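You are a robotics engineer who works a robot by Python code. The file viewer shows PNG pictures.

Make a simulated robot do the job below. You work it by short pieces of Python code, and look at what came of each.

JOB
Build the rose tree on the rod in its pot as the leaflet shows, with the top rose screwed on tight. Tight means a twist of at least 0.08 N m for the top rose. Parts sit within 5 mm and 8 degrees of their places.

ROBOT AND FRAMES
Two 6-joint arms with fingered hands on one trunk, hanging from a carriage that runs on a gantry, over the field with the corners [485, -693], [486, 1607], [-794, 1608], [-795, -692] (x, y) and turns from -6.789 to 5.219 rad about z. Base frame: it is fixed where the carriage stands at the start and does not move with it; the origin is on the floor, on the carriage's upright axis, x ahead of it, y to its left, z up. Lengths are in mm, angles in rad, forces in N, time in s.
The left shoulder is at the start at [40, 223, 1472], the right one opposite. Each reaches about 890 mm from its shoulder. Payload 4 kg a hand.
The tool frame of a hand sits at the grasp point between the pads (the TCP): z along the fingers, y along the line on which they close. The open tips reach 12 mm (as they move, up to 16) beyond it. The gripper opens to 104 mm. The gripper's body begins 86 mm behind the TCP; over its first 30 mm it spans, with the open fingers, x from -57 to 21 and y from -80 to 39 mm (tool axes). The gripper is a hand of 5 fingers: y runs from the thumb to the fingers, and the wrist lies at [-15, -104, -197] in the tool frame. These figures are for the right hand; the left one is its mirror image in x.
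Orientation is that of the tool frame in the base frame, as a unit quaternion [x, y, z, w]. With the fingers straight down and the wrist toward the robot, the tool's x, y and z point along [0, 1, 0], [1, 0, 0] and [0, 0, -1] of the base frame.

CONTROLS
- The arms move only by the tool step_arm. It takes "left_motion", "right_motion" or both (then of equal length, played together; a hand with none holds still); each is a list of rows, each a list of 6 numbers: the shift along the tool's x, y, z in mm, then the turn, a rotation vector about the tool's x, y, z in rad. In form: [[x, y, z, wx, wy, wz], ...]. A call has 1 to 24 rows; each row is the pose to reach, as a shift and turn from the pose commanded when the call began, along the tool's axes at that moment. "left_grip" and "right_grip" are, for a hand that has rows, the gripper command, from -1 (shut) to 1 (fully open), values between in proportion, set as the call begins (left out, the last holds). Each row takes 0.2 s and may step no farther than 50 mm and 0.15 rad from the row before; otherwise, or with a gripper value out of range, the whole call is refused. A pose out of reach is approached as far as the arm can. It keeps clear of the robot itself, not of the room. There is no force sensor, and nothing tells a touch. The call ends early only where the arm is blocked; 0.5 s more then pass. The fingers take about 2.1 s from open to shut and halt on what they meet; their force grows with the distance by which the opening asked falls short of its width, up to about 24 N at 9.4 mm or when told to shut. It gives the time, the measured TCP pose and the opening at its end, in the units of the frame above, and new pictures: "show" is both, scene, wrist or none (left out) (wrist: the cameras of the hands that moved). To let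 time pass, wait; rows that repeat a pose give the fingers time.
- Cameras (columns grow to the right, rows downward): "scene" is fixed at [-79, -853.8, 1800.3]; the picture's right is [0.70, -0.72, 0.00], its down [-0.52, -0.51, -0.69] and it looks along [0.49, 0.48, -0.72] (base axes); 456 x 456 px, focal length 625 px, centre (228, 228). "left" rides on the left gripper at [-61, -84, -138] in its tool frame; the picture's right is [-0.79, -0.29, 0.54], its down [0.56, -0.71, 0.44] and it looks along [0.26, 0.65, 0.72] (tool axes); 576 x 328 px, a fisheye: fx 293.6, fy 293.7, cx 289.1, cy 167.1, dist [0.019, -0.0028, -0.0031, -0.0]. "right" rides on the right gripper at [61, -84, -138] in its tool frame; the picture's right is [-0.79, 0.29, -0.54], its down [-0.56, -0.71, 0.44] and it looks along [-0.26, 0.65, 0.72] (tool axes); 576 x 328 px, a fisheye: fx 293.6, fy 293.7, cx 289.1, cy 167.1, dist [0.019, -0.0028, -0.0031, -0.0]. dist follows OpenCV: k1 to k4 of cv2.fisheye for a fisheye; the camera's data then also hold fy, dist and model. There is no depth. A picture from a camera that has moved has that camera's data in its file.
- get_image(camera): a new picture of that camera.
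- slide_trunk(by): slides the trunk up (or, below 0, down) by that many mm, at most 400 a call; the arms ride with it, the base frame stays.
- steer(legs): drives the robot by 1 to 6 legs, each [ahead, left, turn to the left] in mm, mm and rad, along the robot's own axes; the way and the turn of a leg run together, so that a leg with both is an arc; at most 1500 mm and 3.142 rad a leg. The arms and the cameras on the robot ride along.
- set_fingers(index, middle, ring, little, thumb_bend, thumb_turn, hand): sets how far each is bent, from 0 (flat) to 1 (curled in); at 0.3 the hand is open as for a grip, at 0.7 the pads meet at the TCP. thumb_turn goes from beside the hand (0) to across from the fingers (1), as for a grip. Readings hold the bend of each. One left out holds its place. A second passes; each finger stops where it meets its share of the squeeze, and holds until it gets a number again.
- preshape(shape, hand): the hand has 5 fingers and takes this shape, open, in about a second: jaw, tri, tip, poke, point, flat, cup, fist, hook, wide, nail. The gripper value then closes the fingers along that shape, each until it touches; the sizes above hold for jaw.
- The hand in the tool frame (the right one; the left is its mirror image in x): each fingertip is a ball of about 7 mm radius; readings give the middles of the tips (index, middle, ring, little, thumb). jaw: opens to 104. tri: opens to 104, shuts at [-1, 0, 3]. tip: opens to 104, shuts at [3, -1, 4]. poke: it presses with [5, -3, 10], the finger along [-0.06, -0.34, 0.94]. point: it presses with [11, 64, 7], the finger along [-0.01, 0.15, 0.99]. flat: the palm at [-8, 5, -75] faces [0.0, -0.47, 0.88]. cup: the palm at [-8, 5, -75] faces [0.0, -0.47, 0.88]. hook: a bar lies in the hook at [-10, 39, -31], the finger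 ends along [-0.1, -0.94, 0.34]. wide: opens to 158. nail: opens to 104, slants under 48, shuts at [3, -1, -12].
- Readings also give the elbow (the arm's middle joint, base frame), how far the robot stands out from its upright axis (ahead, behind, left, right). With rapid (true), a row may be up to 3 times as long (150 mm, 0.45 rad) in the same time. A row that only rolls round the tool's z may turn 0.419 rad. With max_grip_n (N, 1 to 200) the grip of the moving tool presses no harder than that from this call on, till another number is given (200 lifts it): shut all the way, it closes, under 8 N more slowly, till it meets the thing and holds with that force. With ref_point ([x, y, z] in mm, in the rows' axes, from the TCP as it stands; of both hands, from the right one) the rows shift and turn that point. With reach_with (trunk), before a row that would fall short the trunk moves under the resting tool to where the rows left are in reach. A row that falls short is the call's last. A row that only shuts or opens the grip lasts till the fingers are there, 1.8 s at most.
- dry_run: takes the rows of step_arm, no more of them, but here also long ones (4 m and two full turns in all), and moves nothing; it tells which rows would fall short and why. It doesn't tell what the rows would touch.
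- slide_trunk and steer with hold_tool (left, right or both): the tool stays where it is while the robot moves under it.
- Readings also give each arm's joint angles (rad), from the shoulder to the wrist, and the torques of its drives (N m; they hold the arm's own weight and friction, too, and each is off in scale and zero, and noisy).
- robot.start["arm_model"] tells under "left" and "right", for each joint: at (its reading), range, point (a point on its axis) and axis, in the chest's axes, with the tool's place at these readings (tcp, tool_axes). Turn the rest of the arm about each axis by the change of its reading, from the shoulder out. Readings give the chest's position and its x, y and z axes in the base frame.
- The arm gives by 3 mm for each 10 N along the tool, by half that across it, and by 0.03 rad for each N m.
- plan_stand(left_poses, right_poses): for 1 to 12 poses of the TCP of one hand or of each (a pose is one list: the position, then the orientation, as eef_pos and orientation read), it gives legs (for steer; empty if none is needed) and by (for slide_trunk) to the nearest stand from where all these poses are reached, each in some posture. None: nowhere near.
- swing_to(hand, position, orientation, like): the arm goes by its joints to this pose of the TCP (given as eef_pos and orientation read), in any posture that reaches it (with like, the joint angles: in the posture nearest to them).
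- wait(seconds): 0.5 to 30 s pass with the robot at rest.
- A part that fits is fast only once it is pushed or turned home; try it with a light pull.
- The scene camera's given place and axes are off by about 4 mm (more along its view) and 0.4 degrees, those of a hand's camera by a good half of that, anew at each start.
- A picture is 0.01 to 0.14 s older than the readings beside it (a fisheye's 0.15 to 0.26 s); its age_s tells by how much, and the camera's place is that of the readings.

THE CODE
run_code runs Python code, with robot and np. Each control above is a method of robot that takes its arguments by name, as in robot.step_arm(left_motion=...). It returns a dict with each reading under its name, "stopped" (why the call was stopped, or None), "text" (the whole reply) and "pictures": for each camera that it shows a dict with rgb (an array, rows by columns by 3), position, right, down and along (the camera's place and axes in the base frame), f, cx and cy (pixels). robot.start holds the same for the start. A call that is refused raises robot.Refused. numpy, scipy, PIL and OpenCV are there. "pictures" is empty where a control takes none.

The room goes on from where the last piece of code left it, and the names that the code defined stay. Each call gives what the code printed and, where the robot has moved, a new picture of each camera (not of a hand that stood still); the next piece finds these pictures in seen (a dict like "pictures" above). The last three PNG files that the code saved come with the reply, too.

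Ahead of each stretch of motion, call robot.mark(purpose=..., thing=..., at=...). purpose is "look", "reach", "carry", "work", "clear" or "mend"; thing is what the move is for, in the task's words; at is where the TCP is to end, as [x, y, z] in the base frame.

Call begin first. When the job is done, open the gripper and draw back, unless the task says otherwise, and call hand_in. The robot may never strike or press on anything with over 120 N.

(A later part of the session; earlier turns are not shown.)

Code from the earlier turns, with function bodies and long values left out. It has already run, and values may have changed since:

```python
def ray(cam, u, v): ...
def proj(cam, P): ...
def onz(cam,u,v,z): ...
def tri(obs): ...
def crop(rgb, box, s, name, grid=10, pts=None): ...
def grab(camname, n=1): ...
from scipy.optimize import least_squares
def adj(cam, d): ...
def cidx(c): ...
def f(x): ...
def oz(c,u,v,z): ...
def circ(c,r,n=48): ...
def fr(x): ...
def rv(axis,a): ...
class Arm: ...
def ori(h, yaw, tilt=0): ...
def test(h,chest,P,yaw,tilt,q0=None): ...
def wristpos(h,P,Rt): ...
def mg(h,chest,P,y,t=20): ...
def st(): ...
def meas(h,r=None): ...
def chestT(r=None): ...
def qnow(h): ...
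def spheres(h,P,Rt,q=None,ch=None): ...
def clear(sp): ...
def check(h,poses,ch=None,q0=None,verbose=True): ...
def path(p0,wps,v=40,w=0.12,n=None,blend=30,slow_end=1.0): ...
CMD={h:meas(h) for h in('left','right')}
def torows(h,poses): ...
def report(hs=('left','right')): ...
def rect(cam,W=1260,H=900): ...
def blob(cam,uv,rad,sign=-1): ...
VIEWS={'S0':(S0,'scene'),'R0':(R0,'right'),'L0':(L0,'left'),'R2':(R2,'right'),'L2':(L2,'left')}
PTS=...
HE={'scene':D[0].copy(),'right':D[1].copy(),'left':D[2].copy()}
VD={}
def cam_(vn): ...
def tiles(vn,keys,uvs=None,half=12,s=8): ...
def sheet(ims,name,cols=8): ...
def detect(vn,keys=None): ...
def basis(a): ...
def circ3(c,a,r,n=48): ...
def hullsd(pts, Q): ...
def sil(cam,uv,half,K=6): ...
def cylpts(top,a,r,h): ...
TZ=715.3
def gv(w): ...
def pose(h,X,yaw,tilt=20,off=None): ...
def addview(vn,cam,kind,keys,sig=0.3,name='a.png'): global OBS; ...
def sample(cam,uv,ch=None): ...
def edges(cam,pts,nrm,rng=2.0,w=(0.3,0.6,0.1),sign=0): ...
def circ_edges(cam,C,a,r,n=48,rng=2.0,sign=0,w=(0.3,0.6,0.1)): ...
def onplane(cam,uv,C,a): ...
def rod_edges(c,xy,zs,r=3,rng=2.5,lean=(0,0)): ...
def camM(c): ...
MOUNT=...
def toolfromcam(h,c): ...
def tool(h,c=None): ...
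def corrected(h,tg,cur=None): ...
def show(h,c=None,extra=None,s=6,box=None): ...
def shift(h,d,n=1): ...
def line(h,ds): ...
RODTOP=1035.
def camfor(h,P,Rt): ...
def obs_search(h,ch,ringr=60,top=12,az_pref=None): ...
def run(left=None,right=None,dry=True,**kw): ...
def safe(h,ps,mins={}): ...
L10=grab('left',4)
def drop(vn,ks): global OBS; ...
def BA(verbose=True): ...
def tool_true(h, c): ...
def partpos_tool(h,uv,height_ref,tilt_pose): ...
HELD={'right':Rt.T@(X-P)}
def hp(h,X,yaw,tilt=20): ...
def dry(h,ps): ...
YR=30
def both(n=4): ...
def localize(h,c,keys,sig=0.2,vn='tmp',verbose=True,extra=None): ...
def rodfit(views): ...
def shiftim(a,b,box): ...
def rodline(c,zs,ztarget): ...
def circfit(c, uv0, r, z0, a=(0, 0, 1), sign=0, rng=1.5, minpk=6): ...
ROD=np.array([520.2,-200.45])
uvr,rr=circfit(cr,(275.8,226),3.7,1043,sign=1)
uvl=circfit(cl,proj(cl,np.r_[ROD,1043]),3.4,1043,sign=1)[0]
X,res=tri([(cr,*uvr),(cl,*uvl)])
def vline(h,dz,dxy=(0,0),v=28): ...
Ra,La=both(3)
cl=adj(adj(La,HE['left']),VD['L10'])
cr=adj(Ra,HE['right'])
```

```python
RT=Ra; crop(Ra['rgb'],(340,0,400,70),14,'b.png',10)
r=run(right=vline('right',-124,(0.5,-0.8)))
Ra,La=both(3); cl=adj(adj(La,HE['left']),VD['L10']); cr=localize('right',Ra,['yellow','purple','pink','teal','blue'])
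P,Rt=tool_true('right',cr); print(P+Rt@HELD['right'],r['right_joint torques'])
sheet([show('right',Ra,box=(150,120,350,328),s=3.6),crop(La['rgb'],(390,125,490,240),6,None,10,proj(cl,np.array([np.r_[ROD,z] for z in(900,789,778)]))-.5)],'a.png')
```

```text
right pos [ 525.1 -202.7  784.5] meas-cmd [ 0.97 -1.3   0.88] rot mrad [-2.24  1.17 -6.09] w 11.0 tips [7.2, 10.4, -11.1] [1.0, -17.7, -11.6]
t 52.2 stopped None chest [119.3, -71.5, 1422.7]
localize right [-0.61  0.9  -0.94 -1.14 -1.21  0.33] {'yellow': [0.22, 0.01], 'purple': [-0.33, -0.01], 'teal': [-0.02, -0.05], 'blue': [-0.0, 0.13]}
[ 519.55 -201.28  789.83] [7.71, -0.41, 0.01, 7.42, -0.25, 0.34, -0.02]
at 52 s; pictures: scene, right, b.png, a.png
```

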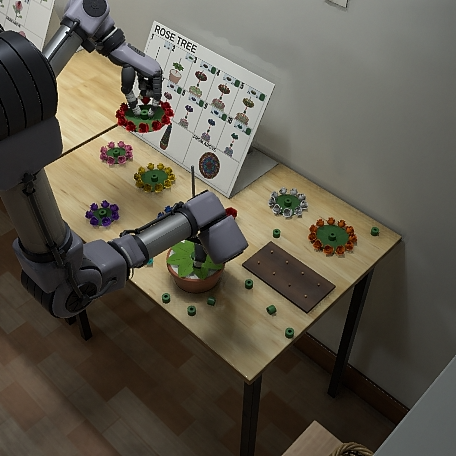

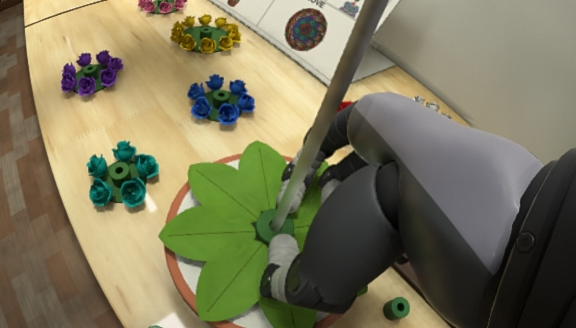

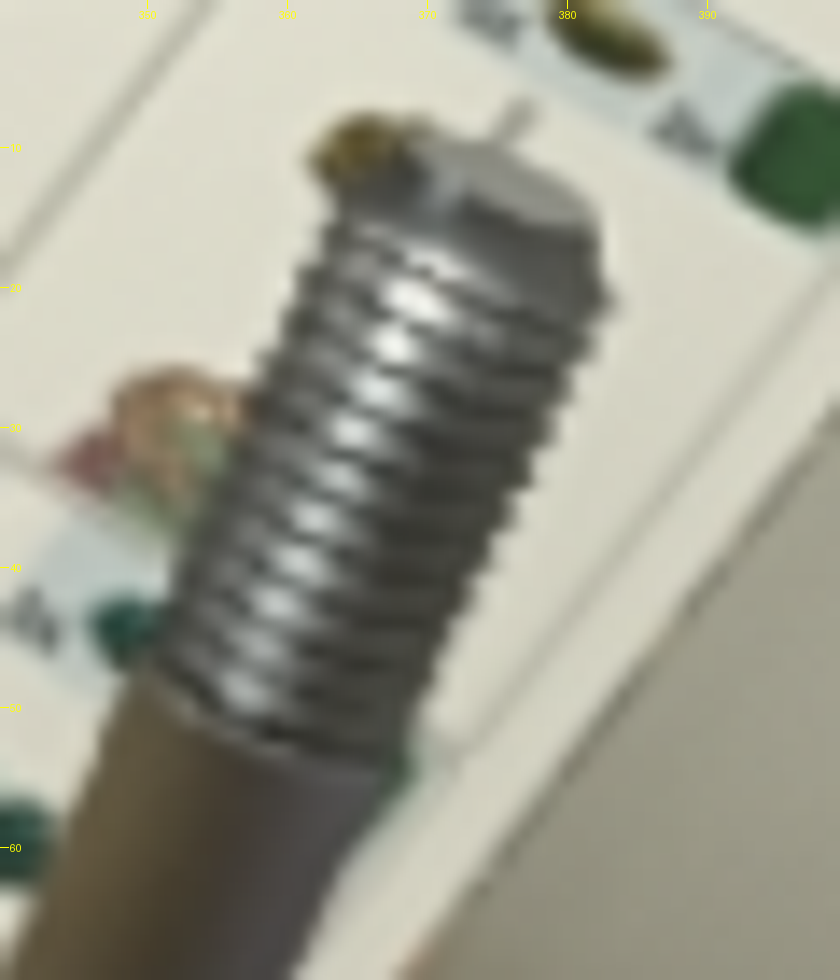

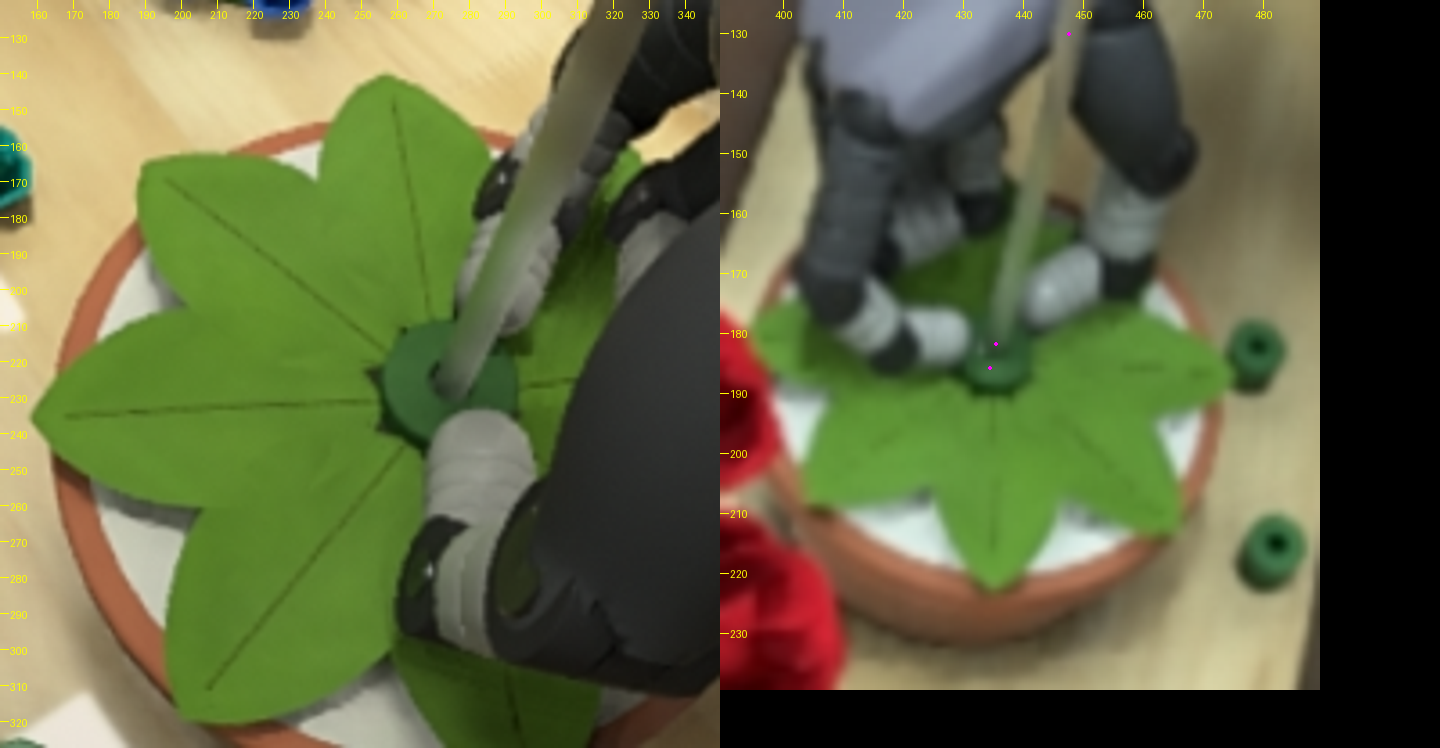

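```python
def fitlying(views,C0,ang0,half=14):
    Qs=[(c,sil(c,proj(c,C0),hf)) for c,hf in views]
    def f(x):
        a=np.array([np.cos(x[2]),np.sin(x[2]),0]); C=np.array([x[0],x[1],TZ+8.5])
        return np.concatenate([hullsd(proj(c,cylpts(C+7.55*a,a,8.5,15.1)),Q) for c,Q in Qs])
    best=min((least_squares(f,[C0[0],C0[1],a],loss='soft_l1',f_scale=0.3) for a in ang0),key=lambda s:s.cost)
    return best.x[:2],np.degrees(best.x[2]),best.fun.std()
TZ=715.7
c=cam_('R10'); C0=onz(c,168.5,176.5,724.2); print('sp_tip',fitlying([(c,20)],C0,np.radians([-90,-60,-30])))
c=cam_('R2'); C0=onz(c,139,167,724.2); print('sp_lie',fitlying([(c,10),(cam_('R0'),8)],C0,np.radians([-30,0,30])))
N3=np.array([3.8,-2.8,-11.8])
for nm,X,yaws in (('set',(442,-266.4),(-30,-45,-55)),('near',(426.7,-203.5),(-45,-60))):
    for y in yaws:
        ps=[pose('right',[470,-330,850],0,20,N3),pose('right',[X[0],X[1],780],y,20,N3),pose('right',[X[0],X[1],728],y,20,N3)]
        print(nm,y,dry('right',ps)); check('right',ps)
```

```text
sp_tip (array([ 491.09, -274.71]), np.float64(-106.19740352118933), np.float64(3.149225260150044))
sp_lie (array([ 561.72, -385.19]), np.float64(-12.297283174806893), np.float64(0.8017409351399721))
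set -30 every row is in reach
right n 3 ikerr 0.0 margin 0.22 dq 0.89 {'rod': 82, 'stack': 21, 'table': 11, 'leaflet': 331, 'wall': 426} q [-0.35 -0.12  1.21 -0.73 -0.19  1.23]
set -45 right hand would fall short: row 2, 3 (row 2: the arm would meet the robot's body; short by 19.0 mm and 0.157 rad; another posture of the arm reaches the last pose; with reach_with the robot looks for a place from which the rows a
right n 3 ikerr 0.0 margin 0.18 dq 1.48 {'rod': 91, 'stack': 30, 'table': 11, 'leaflet': 339, 'wall': 426} q [-0.35 -0.13  1.14 -1.34 -0.31  2.03]
set -55 right hand would fall short: row 2, 3 (row 2: the arm would meet the robot's body; short by 28.0 mm and 0.279 rad; another posture of the arm reaches the last pose; with reach_with the robot looks for a place from which the rows a
right n 3 ikerr 0.0 margin 0.16 dq 1.78 {'rod': 88, 'stack': 35, 'table': 11, 'leaflet': 345, 'wall': 426} q [-0.33 -0.17  1.12 -1.4  -0.44  2.19]
near -45 right hand would fall short: row 2, 3 (row 2: the arm would meet the robot's body; short by 72.0 mm and 0.384 rad; another posture of the arm reaches the last pose; with reach_with the robot looks for a place from which the rows a
right n 3 ikerr 0.0 margin 0.07 dq 1.78 {'rod': 61, 'stack': 0, 'table': 11, 'leaflet': 319, 'wall': 426} q [-0.37 -0.23  1.11 -1.61 -0.34  2.22]
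near -60 right hand would fall short: row 2, 3 (row 2: the arm would meet the robot's body; short by 81.0 mm and 0.576 rad; the last pose is in reach with the trunk moved by 100.0 mm; with reach_with the robot looks for a place from which 
right n 3 ikerr 0.0 margin 0.02 dq 2.06 {'rod': 69, 'stack': 8, 'table': 11, 'leaflet': 328, 'wall': 426} q [-0.34 -0.29  1.06 -1.63 -0.55  2.4 ]
at 52 s; pictures: scene
```

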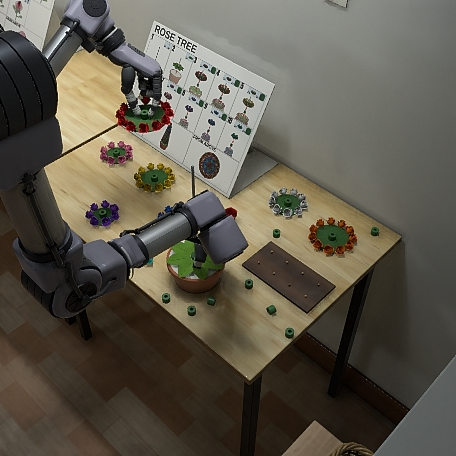

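```python
def bear(a,d,z=0): return np.array([d*np.cos(np.radians(a)),d*np.sin(np.radians(a)),z])
robot.mark(purpose='clear',thing='leaf',at=[float(x) for x in CMD['right'][0]+bear(-60,60,22)])
r=run(right=line('right',[(0,0,0)]),right_grip=gv(30))
P,Rt=CMD['right']
wr=[(P+[0,0,10],Rt),(P+bear(-60,30,20),Rt),(P+bear(-60,85,20),Rt),pose('right',[577,-303,790],50,20,N3),pose('right',[579.3,-303.8,754],55,20,N3)]
pr=path(CMD['right'],wr,v=24,blend=8); STACK=[(65,789)]; safe('right',pr,dict(rod=3))
robot.mark(purpose='reach',thing='spacer 1',at=[float(x) for x in pr[-1][0]])
r=run(right=pr,right_grip=gv(31))
Ra,La=both(3); cr=localize('right',Ra,['sp8','sp_set','sp_near','pin1','pin5','sp_mid'])
P,Rt=tool_true('right',cr); print(P+Rt@N3)
sheet([show('right',Ra),crop(La['rgb'],(380,105,500,235),6,None,10)],'a.png')
```

```text
right pos [ 524.9 -202.7  784.6] meas-cmd [ 0.77 -1.3   0.98] rot mrad [-1.69 -1.82 -5.57] w 30.7 tips [8.9, 21.4, -11.0] [0.8, -24.8, -13.0]
t 53.5 stopped None chest [119.3, -71.4, 1422.7]
right n 10 ikerr 9.6 margin 0.15 dq 0.37 {'rod': 15, 'stack': 18, 'table': 37, 'leaflet': 235, 'wall': 282} q [ 0.7   0.15  0.19  0.99 -1.09 -1.52]
Traceback (most recent call last):
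  File "code54", line 7, in <module>
    pr=path(CMD['right'],wr,v=24,blend=8); STACK=[(65,789)]; safe('right',pr,dict(rod=3))
                                                             ~~~~^^^^^^^^^^^^^^^^^^^^^^^^
  File "code31", line 13, in safe
    assert e<1 and all(w[k]>=lim[k] for k in lim),w
           ^^^^^^^^^^^^^^^^^^^^^^^^^^^^^^^^^^^^^^
AssertionError: {'rod': np.float64(14.946588745526398), 'stack': np.float64(18.392257448123928), 'table': np.float64(36.60426604973634), 'leaflet': np.float64(235.40718345545056), 'wall': np.float64(282.339504689759)}
at 54 s; pictures: scene, right
```

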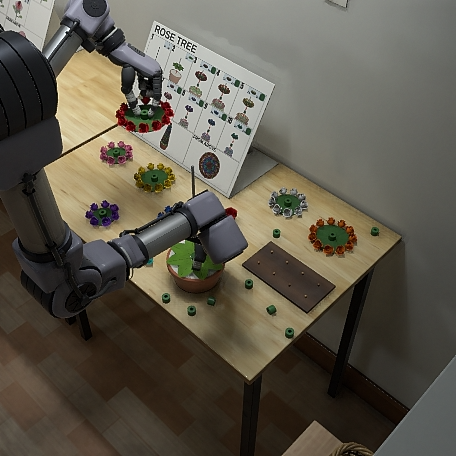

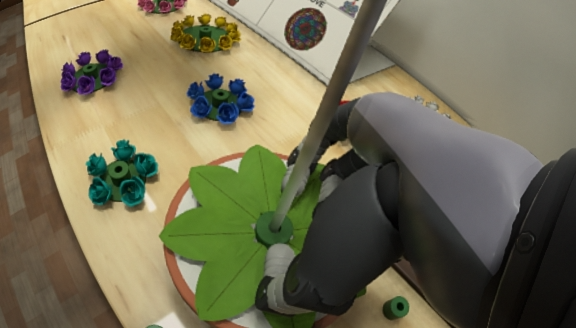

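```python
print('board corner',oz(cam_('R10'),252.5,93.5,720),oz(cam_('R2'),92,96.5,720),oz(cam_('R2'),187.7,165.5,720), PTS['pin5'],PTS['pin6'])
for nm,X in (('sp8',(579.3,-303.8)),('edge',(544.4,-449.7))):
  for y in (0,10,20,30):
    q,e,m=test('right',chestT()[0],pose('right',[X[0],X[1],727.5],y,20,N3)[0],y,20); print(nm,y,q,round(e,1),round(m,2))
```

```text
board corner [ 614.18 -251.36  720.  ] [ 612.19 -253.05  720.  ] [ 612.07 -441.46  720.  ] [ 637.46 -279.87  731.13] [ 637.58 -325.09  731.13]
sp8 0 [ 0.11  0.07  1.02  0.69 -0.55 -0.35] 0.0 0.48
sp8 10 [ 0.17  0.11  0.96  0.85 -0.67 -0.61] 0.0 0.51
sp8 20 [ 0.26  0.14  0.84  0.96 -0.78 -0.84] 0.0 0.54
sp8 30 [ 0.38  0.16  0.66  1.04 -0.88 -1.07] 0.0 0.56
edge 0 [ 0.12  0.36  0.9   1.21 -0.62 -0.69] 0.0 0.77
edge 10 [ 0.23  0.39  0.73  1.32 -0.76 -0.97] 0.0 0.7
edge 20 [ 0.38  0.39  0.5   1.36 -0.89 -1.23] 3.2 0.46
edge 30 [ 0.54  0.39  0.25  1.34 -1.   -1.47] 26.8 0.21
at 54 s; pictures: none, as the robot has not moved
```

```python
P,Rt=CMD['right']
wr=[(P+[0,0,10],Rt),(P+bear(-60,30,20),Rt),(P+bear(-60,85,20),Rt),pose('right',[577,-303,792],18,20,N3),pose('right',[579.3,-303.8,754],15,20,N3)]
pr=path(CMD['right'],wr,v=24,blend=8); safe('right',pr,dict(rod=3))
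robot.mark(purpose='reach',thing='spacer 1',at=[float(x) for x in pr[-1][0]])
r=run(right=pr)
Ra,La=both(3); cr=localize('right',Ra,['sp8','sp_set','sp_near','pin1','pin5','sp_mid','white'])
P,Rt=tool_true('right',cr); print(P+Rt@N3)
sheet([show('right',Ra),crop(La['rgb'],(380,105,500,235),6,None,10)],'a.png')
```

```text
right n 9 ikerr 0.0 margin 0.36 dq 0.10 {'rod': 15, 'stack': 18, 'table': 37, 'leaflet': 235, 'wall': 308} q [ 0.14  0.13  1.09  0.82 -0.79 -0.59]
right pos [ 580.6 -303.6  742.7] meas-cmd [-1.28 -0.97  1.09] rot mrad [4.9  1.92 0.56] w 31.1 tips [8.9, 21.4, -11.0] [1.5, -23.1, -13.2]
t 55.8 stopped None chest [119.3, -71.4, 1422.7]
localize right [ 0.99  0.42 -2.57  0.43 -0.2  -1.63] {'sp8': [0.07, 0.08], 'sp_mid': [0.04, -0.06], 'white': [-0.14, -0.05]}
[ 579.17 -303.75  756.41]
at 56 s; pictures: scene, right, a.png
```

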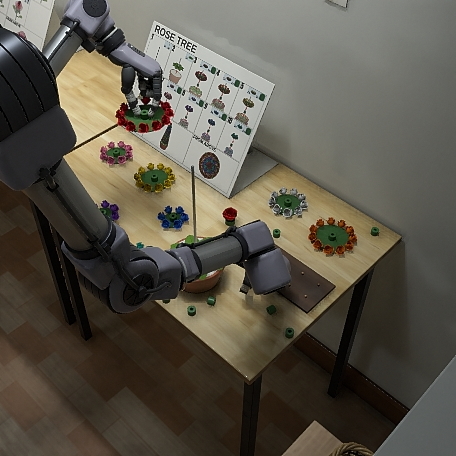

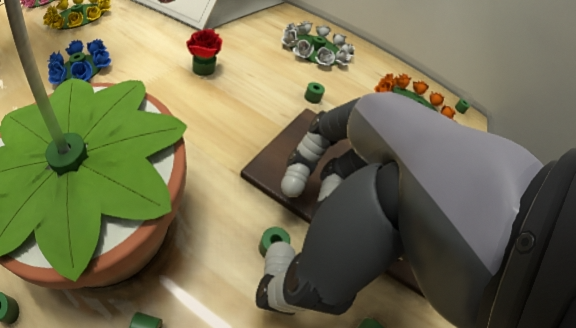

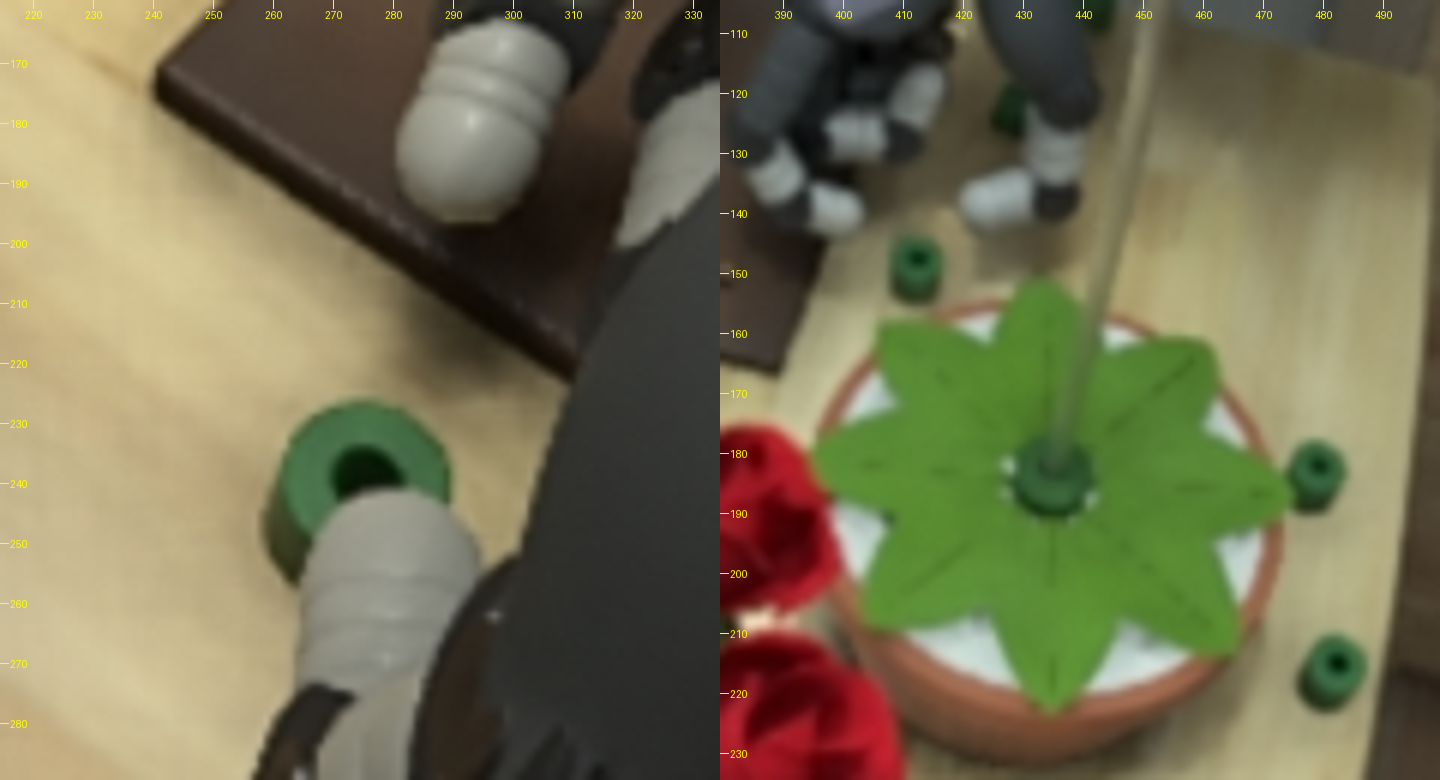

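```python
def topfit(c,uv0,z0,r=8.5,a=(0,0,1),rng=2.5,minpk=15):
    # level circle of known radius, robust to fingers
    a=np.array(a,float); C=onz(c,uv0[0],uv0[1],z0)
    for it in range(4):
        e,pk=circ_edges(c,C,a,r,60,rng if it<2 else 1.3); X=onplane(c,e[pk>minpk],C,a)
        s=least_squares(lambda x:np.r_[(np.linalg.norm(X[:,:2]-x[:2],axis=1)-x[2])/0.1,(x[2]-r)/0.05],[C[0],C[1],r],loss='cauchy')
        C=np.r_[s.x[:2],z0]
    return C,s.x[2],int((abs(s.fun[:-1])<2).sum())
def fuse(h,c):
    # tool pose from camera reading and eef reading
    P,Rt=toolfromcam(h,c); P2,_=meas(h); P=0.6*P+0.4*P2
    return P,Rt,camfor2(h,P,Rt,c)
def camfor2(h,P,Rt,c):
    c=dict(c); M=Rt@MOUNT[h][1]; c['position']=P+Rt@MOUNT[h][0]; c['right'],c['down'],c['along']=M.T; return adj(c,HE[h])
P,Rt,c=fuse('right',Ra); n=P+Rt@N3; C,rr,k=topfit(c,(276,240),730.9); print(n,C,rr,k)
d=np.r_[C[:2]-n[:2],728.3-n[2]]; print(d)
robot.mark(purpose='reach',thing='spacer 1',at=[float(x) for x in CMD['right'][0]+d])
r=run(right=line('right',[[d[0],d[1],d[2]*0.45],[d[0],d[1],d[2]*0.82],d]))
Ra=grab('right',2); P,Rt,c=fuse('right',Ra); n=P+Rt@N3; C,rr,k=topfit(c,proj(c,np.r_[n[:2],730.9]),730.9); print(n,C,rr,k,r['right_joint torques'])
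im1=show('right',Ra,circ3(C,[0,0,1],8.5,24))
if np.linalg.norm(C[:2]-n[:2])<2.2:
    r=run(right=line('right',[(0,0,0)]),right_grip=-1,max_grip_n=8)
Ra,La=both(3)
sheet([im1,show('right',Ra)],'a.png')
```

```text
[ 579.49 -303.31  754.7 ] [ 578.41 -304.1   730.9 ] 8.818067199231605 37
[ -1.08  -0.8  -26.4 ]
right pos [ 581.2 -303.   716.6] meas-cmd [0.4  0.42 1.39] rot mrad [ 6.89 -2.53  2.56] w 31.2 tips [7.9, 20.1, -12.8] [1.5, -23.1, -13.2]
t 56.8 stopped None chest [119.4, -71.4, 1422.9]
[ 579.4  -303.45  729.89] [ 578.3  -303.87  730.9 ] 8.901991075025032 44 [8.77, 4.84, 0.0, 4.72, -0.58, 0.47, -0.18]
right pos [ 583.5 -303.4  717.2] meas-cmd [2.7  0.02 1.99] rot mrad [ 5.41 -3.87  0.78] w 11.8 tips [7.1, 10.6, -12.2] [0.6, -15.3, -12.7]
t 58.7 stopped None chest [119.7, -71.4, 1422.8]
at 59 s; pictures: scene, right, a.png
```

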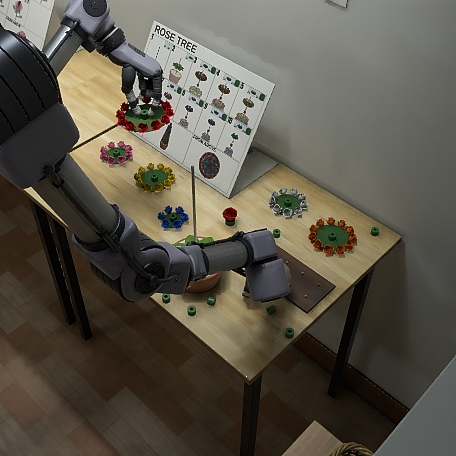

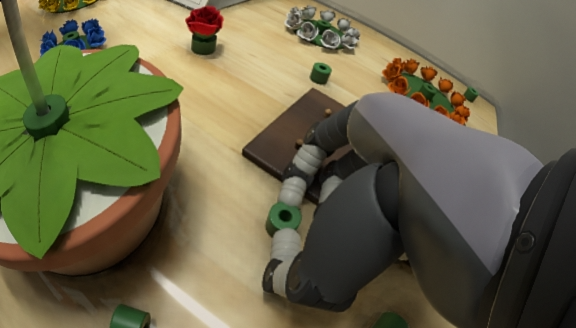

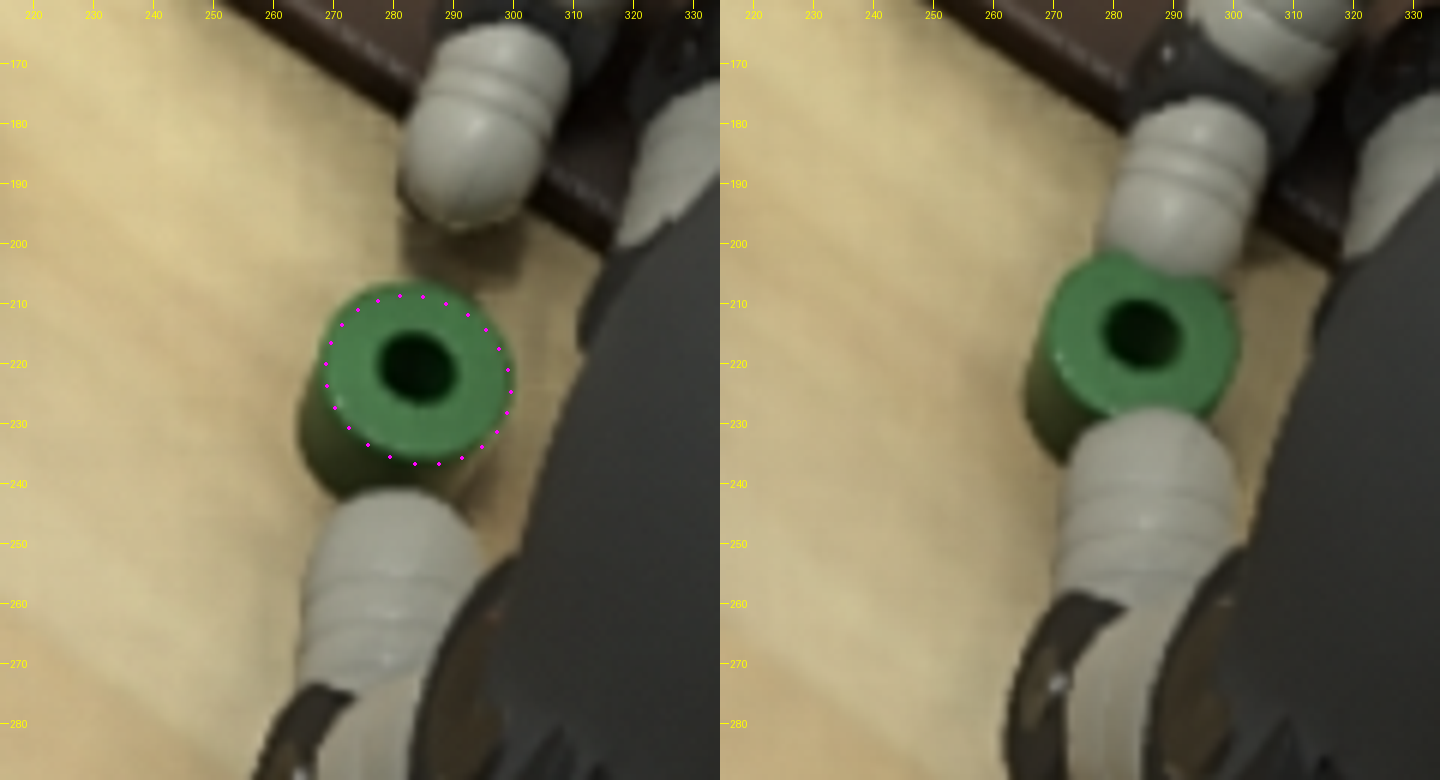

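```python
def setheld(h,c,uv0,ztop_rel,ref,r_hole=3.6):
    P,Rt,cc=fuse(h,c); z=(P+Rt@ref)[2]+ztop_rel
    uv,rr=circfit(cc,uv0,r_hole,z,sign=1); X=onz(cc,*uv,z); HELD[h]=Rt.T@(X-P); print('held',uv,rr,HELD[h]); return uv
uv_held=setheld('right',Ra,(285.3,215.6),1.2,N3)
def carry_path(h,yaw,ztop,first=30,tilt=20,v=38,via=None,zover=10):
    P,Rt=CMD[h]; X=P+Rt@HELD[h]; u=(X[:2]-ROD)/np.linalg.norm(X[:2]-ROD); dist=np.linalg.norm(X[:2]-ROD)
    y0=np.degrees(np.arctan2(Rt[1,1],Rt[0,1]))
    w=[(P+[0,0,first],Rt)]+(via or [])
    w+=[hp(h,np.r_[ROD+u*min(dist,115),ztop-25],(y0+3*yaw)/4,tilt),hp(h,np.r_[ROD+u*60,ztop+zover+3],yaw,tilt),hp(h,np.r_[ROD,ztop+zover],yaw,tilt),hp(h,np.r_[ROD,ztop],yaw,tilt)]
    return path(CMD[h],w,v=v,blend=16)
pr=carry_path('right',YR,1055); safe('right',pr,dict(rod=5))
print(np.array([p+Rt_@HELD['right'] for p,Rt_ in pr]).round(0).T)
robot.mark(purpose='carry',thing='spacer 1',at=[float(x) for x in pr[-1][0]])
r=run(right=pr)
Ra,La=both(); cl=adj(adj(La,HE['left']),VD['L10']); print(shiftim(L10,La,(415,255,465,310)))
sheet([show('right',Ra),crop(La['rgb'],(440,0,488,52),15,None,5,proj(cl,np.r_[cylpts(np.r_[ROD,1055],[0,0,1],8.5,15.2)[::2],[np.r_[ROD,1035]]])-.5)],'a.png')
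```

```text
held [285.45 215.79] 3.6686012420396867 [  4.78  -0.73 -12.71]
right n 13 ikerr 0.0 margin 0.20 dq 0.21 {'rod': 29, 'stack': 49, 'table': 29, 'leaflet': 248, 'wall': 302} q [ 0.01 -0.14  2.23  0.45 -1.78 -0.23]
[[ 580.  580.  580.  579.  579.  579.  578.  578.  569.  554.  535.  522.  520.]
 [-303. -303. -303. -302. -302. -301. -301. -300. -285. -258. -226. -204. -200.]
 [ 748.  786.  824.  862.  900.  937.  975. 1013. 1042. 1064. 1066. 1064. 1055.]]
right pos [ 521.2 -199.5 1042.6] meas-cmd [0.3  0.71 1.17] rot mrad [ 3.57  1.96 -1.95] w 10.4 tips [6.5, 9.5, -11.9] [-0.3, -15.2, -13.2]
t 61.8 stopped None chest [119.3, -71.5, 1422.8]
(array([-0.14, -0.2 ], dtype=float32), 0.993)
at 62 s; pictures: scene, right, a.png
```

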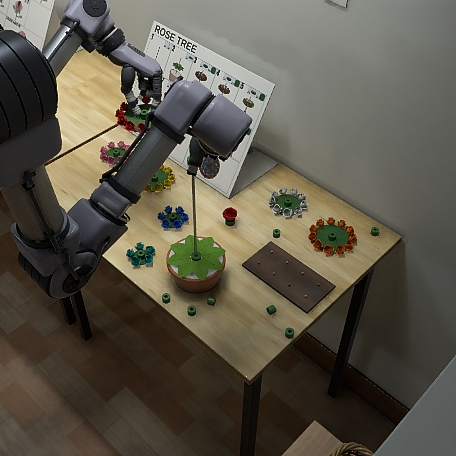

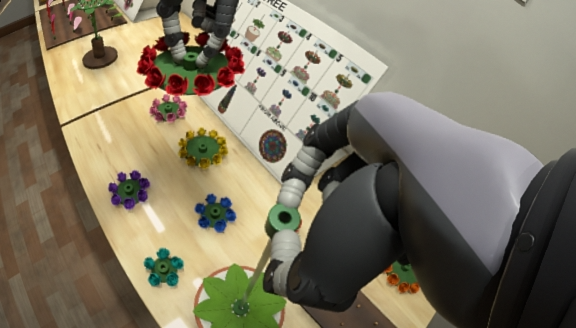

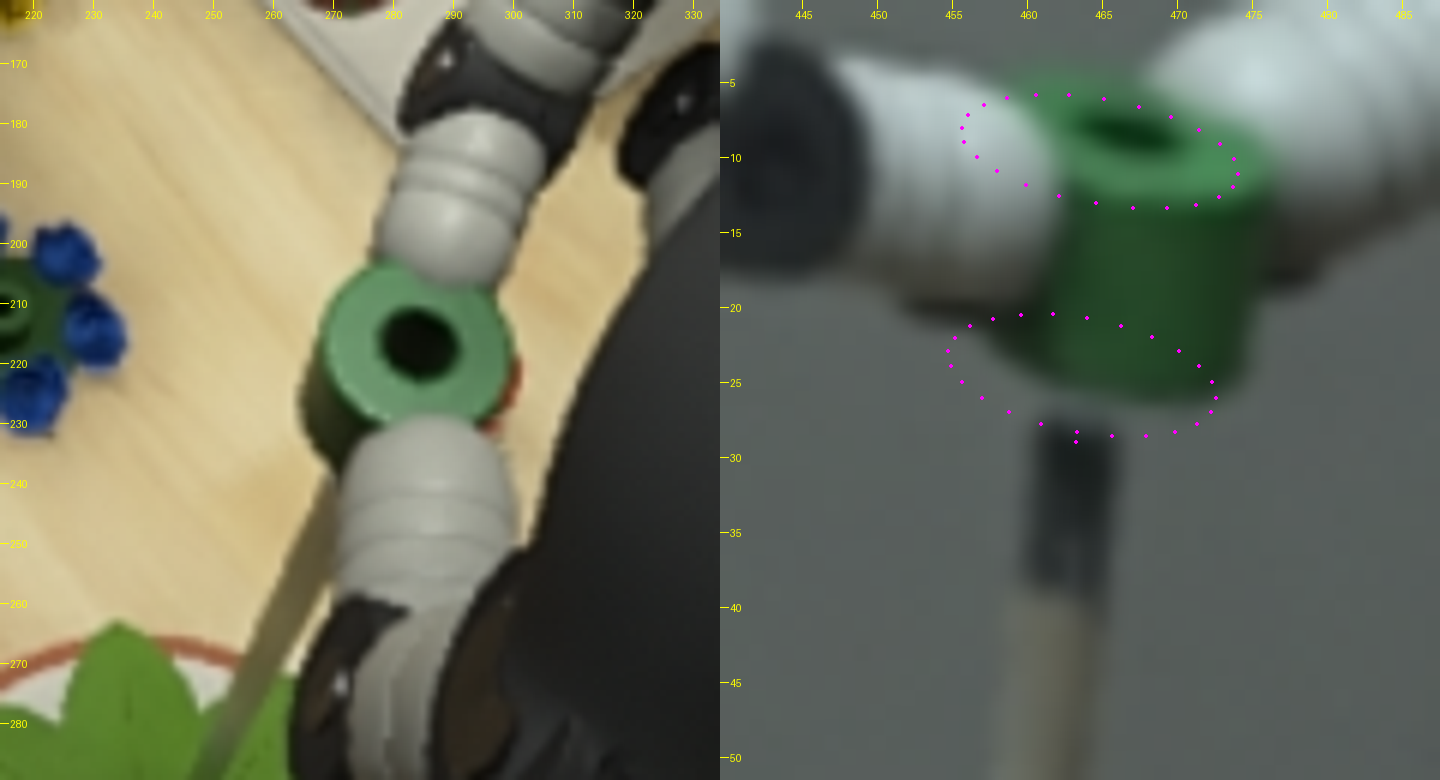

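```python
def rod_obs(c,zs,rng=2.5,excl=None):
    # returns z, pixel of the rod's middle, normal, strength
    out=[]; H,W=c['rgb'].shape[:2]
    for z in zs:
        C=np.r_[ROD,z]; s=np.cross(C-c['position'],[0,0,1]); s/=np.linalg.norm(s)
        uv=proj(c,np.array([C-2.95*s,C+2.95*s,C+[0,0,1],C]))
        if uv.min()<5 or uv[:,0].max()>W-5 or uv[:,1].max()>H-5: continue
        if excl is not None and excl(uv[3]): continue
        t=uv[2]-uv[3]; t/=np.linalg.norm(t); n=np.array([t[1],-t[0]]); hw=abs(n@(uv[1]-uv[0]))/2
        o=np.arange(-rng,rng+.01,0.05); g=[]
        for sg in(-1,1):
            p=lambda e:sum(sample(c,(uv[3]+np.outer(o+sg*hw+e,n)+a*t)[None])[0] for a in(-1.2,-.4,.4,1.2))/4
            g.append(np.linalg.norm(p(.6)-p(-.6),axis=1))
        sc=np.sqrt(g[0]*g[1]); i=sc.argmax()
        if i in(0,len(o)-1) or min(g[0][i],g[1][i])<7: continue
        # each edge's own peak
        es=[]
        for gg in g:
            m=abs(o-o[i])<0.8; j=np.where(m)[0][gg[m].argmax()]; es.append(o[j])
        if abs(es[0]-es[1])>0.7: continue
        out.append((z,uv[3]+np.mean(es)*n,n,min(g[0][i],g[1][i])))
    return out
def locrod(h,c,keys,zs,vn='tmp',x0=None,excl=None,verbose=True):
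    c0=adj(c,HE[h]); VIEWS[vn]=(c,h); VD[vn]=np.zeros(6) if x0 is None else x0
    for it in range(2):
        d=detect(vn,keys) if keys else {}; ks=list(d); cc=cam_(vn); ro=rod_obs(cc,zs,3.0 if it==0 else 1.5,excl)
        X=np.array([PTS[k] for k in ks]).reshape(-1,3); uv=np.array([d[k] for k in ks]).reshape(-1,2)
        RX=np.array([np.r_[ROD,o[0]] for o in ro]).reshape(-1,3); RU=np.array([o[1] for o in ro]).reshape(-1,2); RN=np.array([o[2] for o in ro]).reshape(-1,2); RW=np.array([min(1,o[3]/30) for o in ro])
        def f(x):
            cx=adj(c0,x); r1=((np.atleast_2d(proj(cx,X))-uv)/0.3).ravel() if len(ks) else []
            r2=((np.atleast_2d(proj(cx,RX))-RU)*RN).sum(1)*RW/0.2 if len(ro) else []
            return np.r_[r1,r2,x[:3]/0.7,x[3:]/0.0015]
        s=least_squares(f,VD[vn],x_scale=[1,1,1,.002,.002,.002],loss='cauchy',f_scale=2); VD[vn]=s.x
    if verbose:
        e=s.fun[:2*len(ks)].reshape(-1,2)*0.3; r2=s.fun[2*len(ks):-6]*0.2/np.maximum(RW,1e-3) if len(ro) else np.zeros(0)
        print('loc',h,s.x*[1,1,1,1e3,1e3,1e3],{k:round(float(np.linalg.norm(ee)),2) for k,ee in zip(ks,e)},'rod',[(int(o[0]),round(float(x),1)) for o,x in zip(ro,r2)][::max(1,len(ro)//9)],len(ro))
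    return cam_(vn)
def greenish(p): return (p[...,1]-np.maximum(p[...,0],p[...,2]))/(p[...,1]+12)
def cyl_samples(c,top,a,R_,Hh,rh):
    # 3D-parametrised edge samples: (radius, angle, depth, kind)
    b1,b2=basis(a); v=c['position']-top; vp=v-a*(v@a); phi=np.arctan2(vp@b2,vp@b1); S=[]
    for t in np.linspace(0,2*np.pi,24,endpoint=False): S.append((rh,phi+t,0,0))
    for t in np.linspace(0,2*np.pi,48,endpoint=False): S.append((R_,phi+t,0,1 if np.cos(t)<0 else 2))
    if Hh>0:
        for t in np.linspace(-1.45,1.45,21): S.append((R_,phi+t,Hh,1))
        al=np.arccos(R_/np.linalg.norm(vp))
        for sg in(-1,1):
            for d in np.linspace(1.5,Hh-1.5,8): S.append((R_,phi+sg*al,d,3))
    return np.array(S),b1,b2
def cyl_xyz(S,top,a,b1,b2,dR=0):
    b1=b1-a*(a@b1); b1/=np.linalg.norm(b1); b2=np.cross(a,b1); rr=S[:,0]+dR*(S[:,3]>0)
    rad=np.outer(np.cos(S[:,1]),b1)+np.outer(np.sin(S[:,1]),b2)
    return top+rr[:,None]*rad-np.outer(S[:,2],a),rad
def fitcyl(cams,top,a=(0,0,1),R_=8.5,Hh=15.2,rh=3.6,balls=(),tiltsig=0.08,draw=None,half=22,kinds=(0,1,2,3)):
    x=np.r_[top,np.array(a[:2])/a[2],0.]; xa0=x[3:5].copy(); ax=lambda x:np.array([x[3],x[4],1])/np.linalg.norm([x[3],x[4],1])
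    for it in range(4):
        ob=[]
        for c in cams:
            a=ax(x); S,b1,b2=cyl_samples(c,x[:3],a,R_,Hh,rh); X,rad=cyl_xyz(S,x[:3],a,b1,b2,x[5]); p=proj(c,X)
            tg=np.where((S[:,3]==3)[:,None],a,np.cross(a,rad)); t=proj(c,X+0.1*tg)-p; n=np.c_[t[:,1],-t[:,0]]; n/=np.linalg.norm(n,axis=1)[:,None]
            n*=np.sign(((proj(c,X+0.1*rad)-p)*n).sum(1))[:,None]
            e,pk=edges(c,p,n,2.2 if it<2 else 1.2)
            gi=greenish(sample(c,(e-1.5*n)[None])[0]); go=greenish(sample(c,(e+1.5*n)[None])[0]); li=sample(c,(e-1.3*n)[None])[0].sum(1); lo=sample(c,(e+1.3*n)[None])[0].sum(1)
            k=S[:,3]; ok=(pk>8)&np.isin(k,kinds)&(p[:,1]>2)
            ok&=np.where(k==0,(go>0.12)&(lo>li),np.where(k==2,(gi>0.12)&(go>0.03)&(li>lo),(gi>0.05)&((go<0.1)|(Hh==0))))
            for B,rb in balls:
                d=X-c['position']; L_=np.linalg.norm(d,axis=1); d/=L_[:,None]; tt=d@(B-c['position']); ds=np.linalg.norm(c['position']+tt[:,None]*d-B,axis=1)
                ok&=~((ds<rb)&(tt<L_+rb*0.7))
            ob.append((c,S[ok],b1,b2,e[ok],n[ok]))
        def f(x):
            r=[((np.atleast_2d(proj(c,cyl_xyz(S,x[:3],ax(x),b1,b2,x[5])[0]))-e)*n).sum(1)/0.25 for c,S,b1,b2,e,n in ob if len(S)]
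            return np.r_[np.concatenate(r),(x[3:5]-xa0)/tiltsig,x[5]/0.15]
        s=least_squares(f,x,loss='cauchy',f_scale=1.5,x_scale=[1,1,1,.05,.05,.3]); x=s.x
    a=ax(x)
    if draw:
        ims=[]
        for c,S,b1,b2,e,n in ob:
            u=proj(c,x[:3]-a*10); sc=c['f']/np.linalg.norm(x[:3]-c['position']); hf=int(half*sc)
            im=crop(c['rgb'],(u[0]-hf,u[1]-hf,round(u[0]-hf)+2*hf,round(u[1]-hf)+2*hf),340/hf,None,5,np.r_[np.atleast_2d(proj(c,cyl_xyz(S,x[:3],a,b1,b2,x[5])[0])).reshape(-1,2),proj(c,np.r_[circ3(np.r_[ROD,RODTOP-0.7],[0,0,1],3,10),circ3(np.r_[ROD,RODTOP-12],[0,0,1],3,10)])]-.5); ims.append(im)
        sheet(ims,draw)
    print('cyl top',x[:3],'tilt deg',np.degrees(x[3:5]),'dR %.2f'%x[5],'n',[len(o[1]) for o in ob],'rms %.2f'%(np.median(abs(s.fun[:-3]))*0.25))
    return x[:3],a
def fingerballs(h,Pt=None):
    P,Rt=Pt or meas(h); t=np.array(st()[h+'_fingertips']); out=[]
    for i,sg in((0,1),(4,-1)):
        dirn=np.array([0,sg*0.92,-0.38]) if st()[h+'_shape']=='nail' else np.array([0,sg*0.35,-0.94])
        for k in(0,8,16): out.append((P+Rt@(t[i]+k*dirn),8.8 if i==0 else 9.8))
    return out
cr=locrod('right',Ra,['yellow','purple','pink'],np.arange(800,1012,6))
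cl=locrod('left',La,['sp_near','sp_set','sp_edge','orange','pin6','pin8'],np.r_[np.arange(800,1000,8),np.arange(1000,1033,1.5)],'tmpl')
P,Rt=tool_true('right',cr); X0=tri([(cr,*circfit(cr,(285,217.3),3.6,1056,sign=1)[0]),(cl,*blob(cl,(467.3,8.8),3.5))])[0]
top,a=fitcyl([cr,cl],X0,balls=fingerballs('right',(P,Rt)),draw='a.png'); bot=top-15.2*a; print('bottom',bot-np.r_[ROD,RODTOP])
```

```text
loc right [ 0.82  0.95 -2.24 -0.31 -0.94 -0.5 ] {'yellow': 0.22, 'purple': 0.45, 'pink': 2.06} rod [(836, -0.3), (848, 0.6), (884, 0.1), (896, 0.1), (908, -0.1), (944, -0.0), (956, -0.2), (968, 0.0), (980, -0.0), (992, -0.1)] 20
loc left [-0.17 -0.04  0.01 -0.26  0.97 -0.38] {'sp_near': 0.13, 'sp_set': 0.16, 'sp_edge': 0.0, 'orange': 0.04, 'pin6': 0.03, 'pin8': 0.1} rod [(808, -0.5), (824, -0.2), (848, -0.1), (912, -0.1), (936, -0.2), (984, -0.1), (1004, -0.0), (1007, -0.0), (1010, -0.1), (1016, -0.1), (1025, 0.1), (1028, 0.1)] 23
cyl top [ 519.06 -200.99 1056.84] tilt deg [0.61 8.89] dR 0.60 n [35, 46] rms 0.33
bottom [-1.3  -2.87  6.82]
at 62 s; pictures: a.png
```

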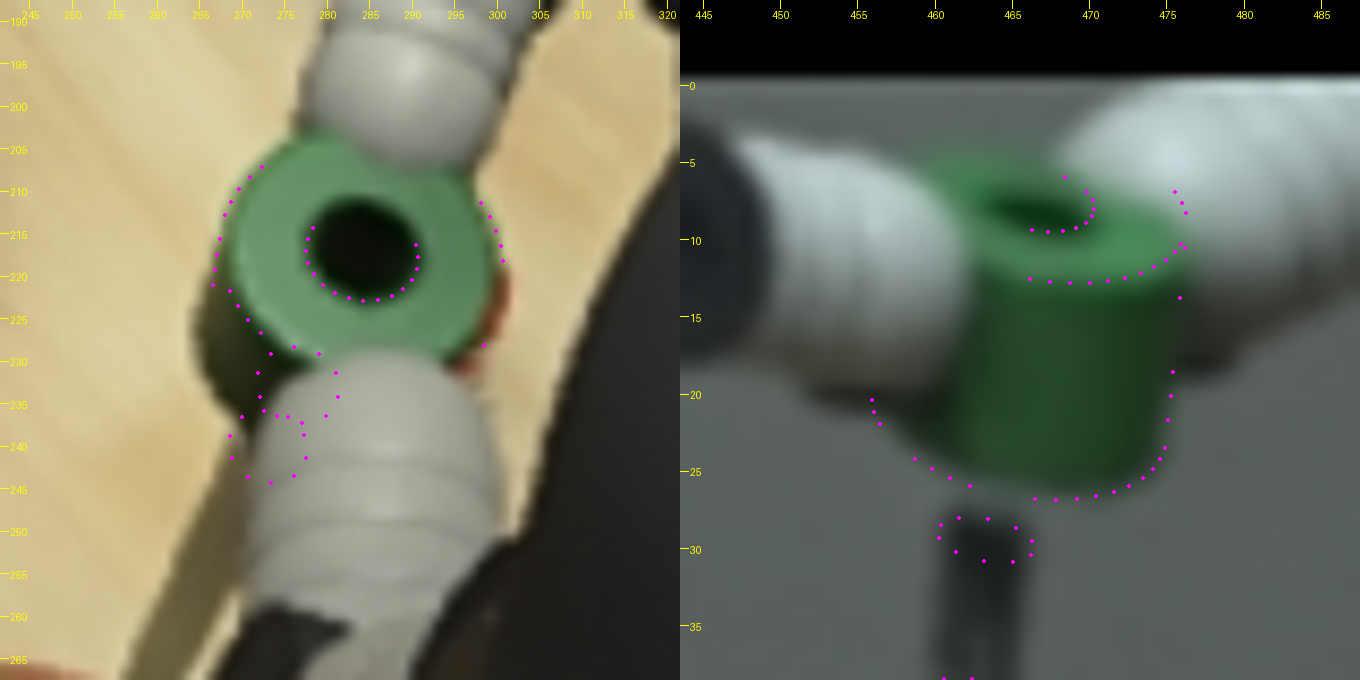

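```python
import re
src_ok=None
def fitcyl(cams,top,a=(0,0,1),R_=8.9,Hh=15.0,rh=3.65,balls=(),tiltsig=0.08,draw=None,half=22,kinds=(0,1,2,3),freeH=False,zfix=None,verbose=True):
    x=np.r_[top,np.array(a[:2])/a[2],0.,0.]; xa0=x[3:5].copy(); ax=lambda x:np.array([x[3],x[4],1])/np.linalg.norm([x[3],x[4],1])
    def xyz(S,x,b1,b2):
        S=S.copy(); S[:,2]*=1+x[6]/max(Hh,1); return cyl_xyz(S,x[:3],ax(x),b1,b2,x[5])
    for it in range(5):
        ob=[]
        for c in cams:
            a=ax(x); S,b1,b2=cyl_samples(c,x[:3],a,R_,Hh,rh); X,rad=xyz(S,x,b1,b2); p=proj(c,X)
            tg=np.where((S[:,3]==3)[:,None],a,np.cross(a,rad)); t=proj(c,X+0.1*tg)-p; n=np.c_[t[:,1],-t[:,0]]; n/=np.linalg.norm(n,axis=1)[:,None]
            n*=np.sign(((proj(c,X+0.1*rad)-p)*n).sum(1))[:,None]
            e,pk=edges(c,p,n,3.0 if it<2 else 1.5)
            pi_=sample(c,(e-1.5*n)[None])[0]; po=sample(c,(e+1.5*n)[None])[0]; gi=greenish(pi_); go=greenish(po); li=pi_.sum(1); lo=po.sum(1)
            k=S[:,3]; ok=(pk>8)&np.isin(k,kinds)&(p[:,1]>2)
            ok&=np.where(k==0,(go>0.12)&(lo>li),np.where(k==2,(gi>0.12)&(li>lo+30),((gi>0.05)|(li<0.6*lo))&((go<0.1)|(Hh==0))))
            for B,rb in balls:
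                d=X-c['position']; L_=np.linalg.norm(d,axis=1); d/=L_[:,None]; tt=d@(B-c['position']); ds=np.linalg.norm(c['position']+tt[:,None]*d-B,axis=1)
                ok&=~((ds<rb)&(tt<L_+rb*0.7))
            ob.append((c,S[ok],b1,b2,e[ok],n[ok]))
        def f(x):
            r=[((np.atleast_2d(proj(c,xyz(S,x,b1,b2)[0]))-e)*n).sum(1)/0.25*np.where(S[:,3]==2,0.4,1) for c,S,b1,b2,e,n in ob if len(S)]
            return np.r_[np.concatenate(r),(x[3:5]-xa0)/tiltsig,x[5]/(1 if freeH else 0.1),x[6]/(3 if freeH else 0.15),0 if zfix is None else (x[2]-zfix)/0.05]
        nd=sum(len(o[1]) for o in ob)
        def loss(z):
            rho=np.array([z,np.ones_like(z),0*z]); t=1+z[:nd]; rho[0,:nd]=np.log(t); rho[1,:nd]=1/t; rho[2,:nd]=-1/t**2; return rho
        s=least_squares(f,x,loss=loss,f_scale=4 if it<2 else 1.8,x_scale=[1,1,1,.05,.05,.3,.3]); x=s.x
    a=ax(x)
    if draw:
        ims=[]
        for c,S,b1,b2,e,n in ob:
            u=proj(c,x[:3]-a*10); sc=c['f']/np.linalg.norm(x[:3]-c['position']); hf=int(half*sc)
            im=crop(c['rgb'],(u[0]-hf,u[1]-hf,round(u[0]-hf)+2*hf,round(u[1]-hf)+2*hf),340/hf,None,5,np.r_[np.atleast_2d(proj(c,xyz(S,x,b1,b2)[0])).reshape(-1,2),proj(c,np.r_[circ3(np.r_[ROD,RODTOP-0.7],[0,0,1],3,10),circ3(np.r_[ROD,RODTOP-12],[0,0,1],3,10)])]-.5); ims.append(im)
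        sheet(ims,draw)
    if verbose: print('cyl top',x[:3],'tilt deg',np.degrees(x[3:5]),'R %.2f H %.2f'%(R_+x[5],Hh+x[6]),'n',[len(o[1]) for o in ob],'med %.2f'%(np.median(abs(s.fun[:nd]))*0.25))
    return x[:3],a
for k in ('sp_set','sp_near','sp8'): fitcyl([cam_('R10')],PTS[k],tiltsig=1e-4,freeH=True,zfix=730.9)
fitcyl([cam_('R3')],PTS['sp_near'],tiltsig=1e-4,freeH=True,zfix=730.9,draw='b.png')
top,a=fitcyl([cr,cl],X0,balls=fingerballs('right',(P,Rt)),draw='a.png'); bot=top-15*a; print('bottom',bot-np.r_[ROD,RODTOP])
```

```text
cyl top [ 442.08 -266.24  730.9 ] tilt deg [ 0. -0.] R 8.88 H 13.93 n [100] med 0.08
cyl top [ 426.64 -203.5   730.9 ] tilt deg [0. 0.] R 8.83 H 13.77 n [100] med 0.09
cyl top [ 579.44 -303.92  730.9 ] tilt deg [0. 0.] R 8.86 H 13.62 n [98] med 0.14
cyl top [ 426.63 -203.55  730.9 ] tilt deg [0. 0.] R 8.77 H 13.83 n [99] med 0.09
cyl top [ 519.48 -200.88 1056.35] tilt deg [0.73 2.86] R 9.07 H 14.46 n [48, 52] med 0.21
bottom [-0.91 -1.18  6.37]
at 62 s; pictures: b.png, a.png
```

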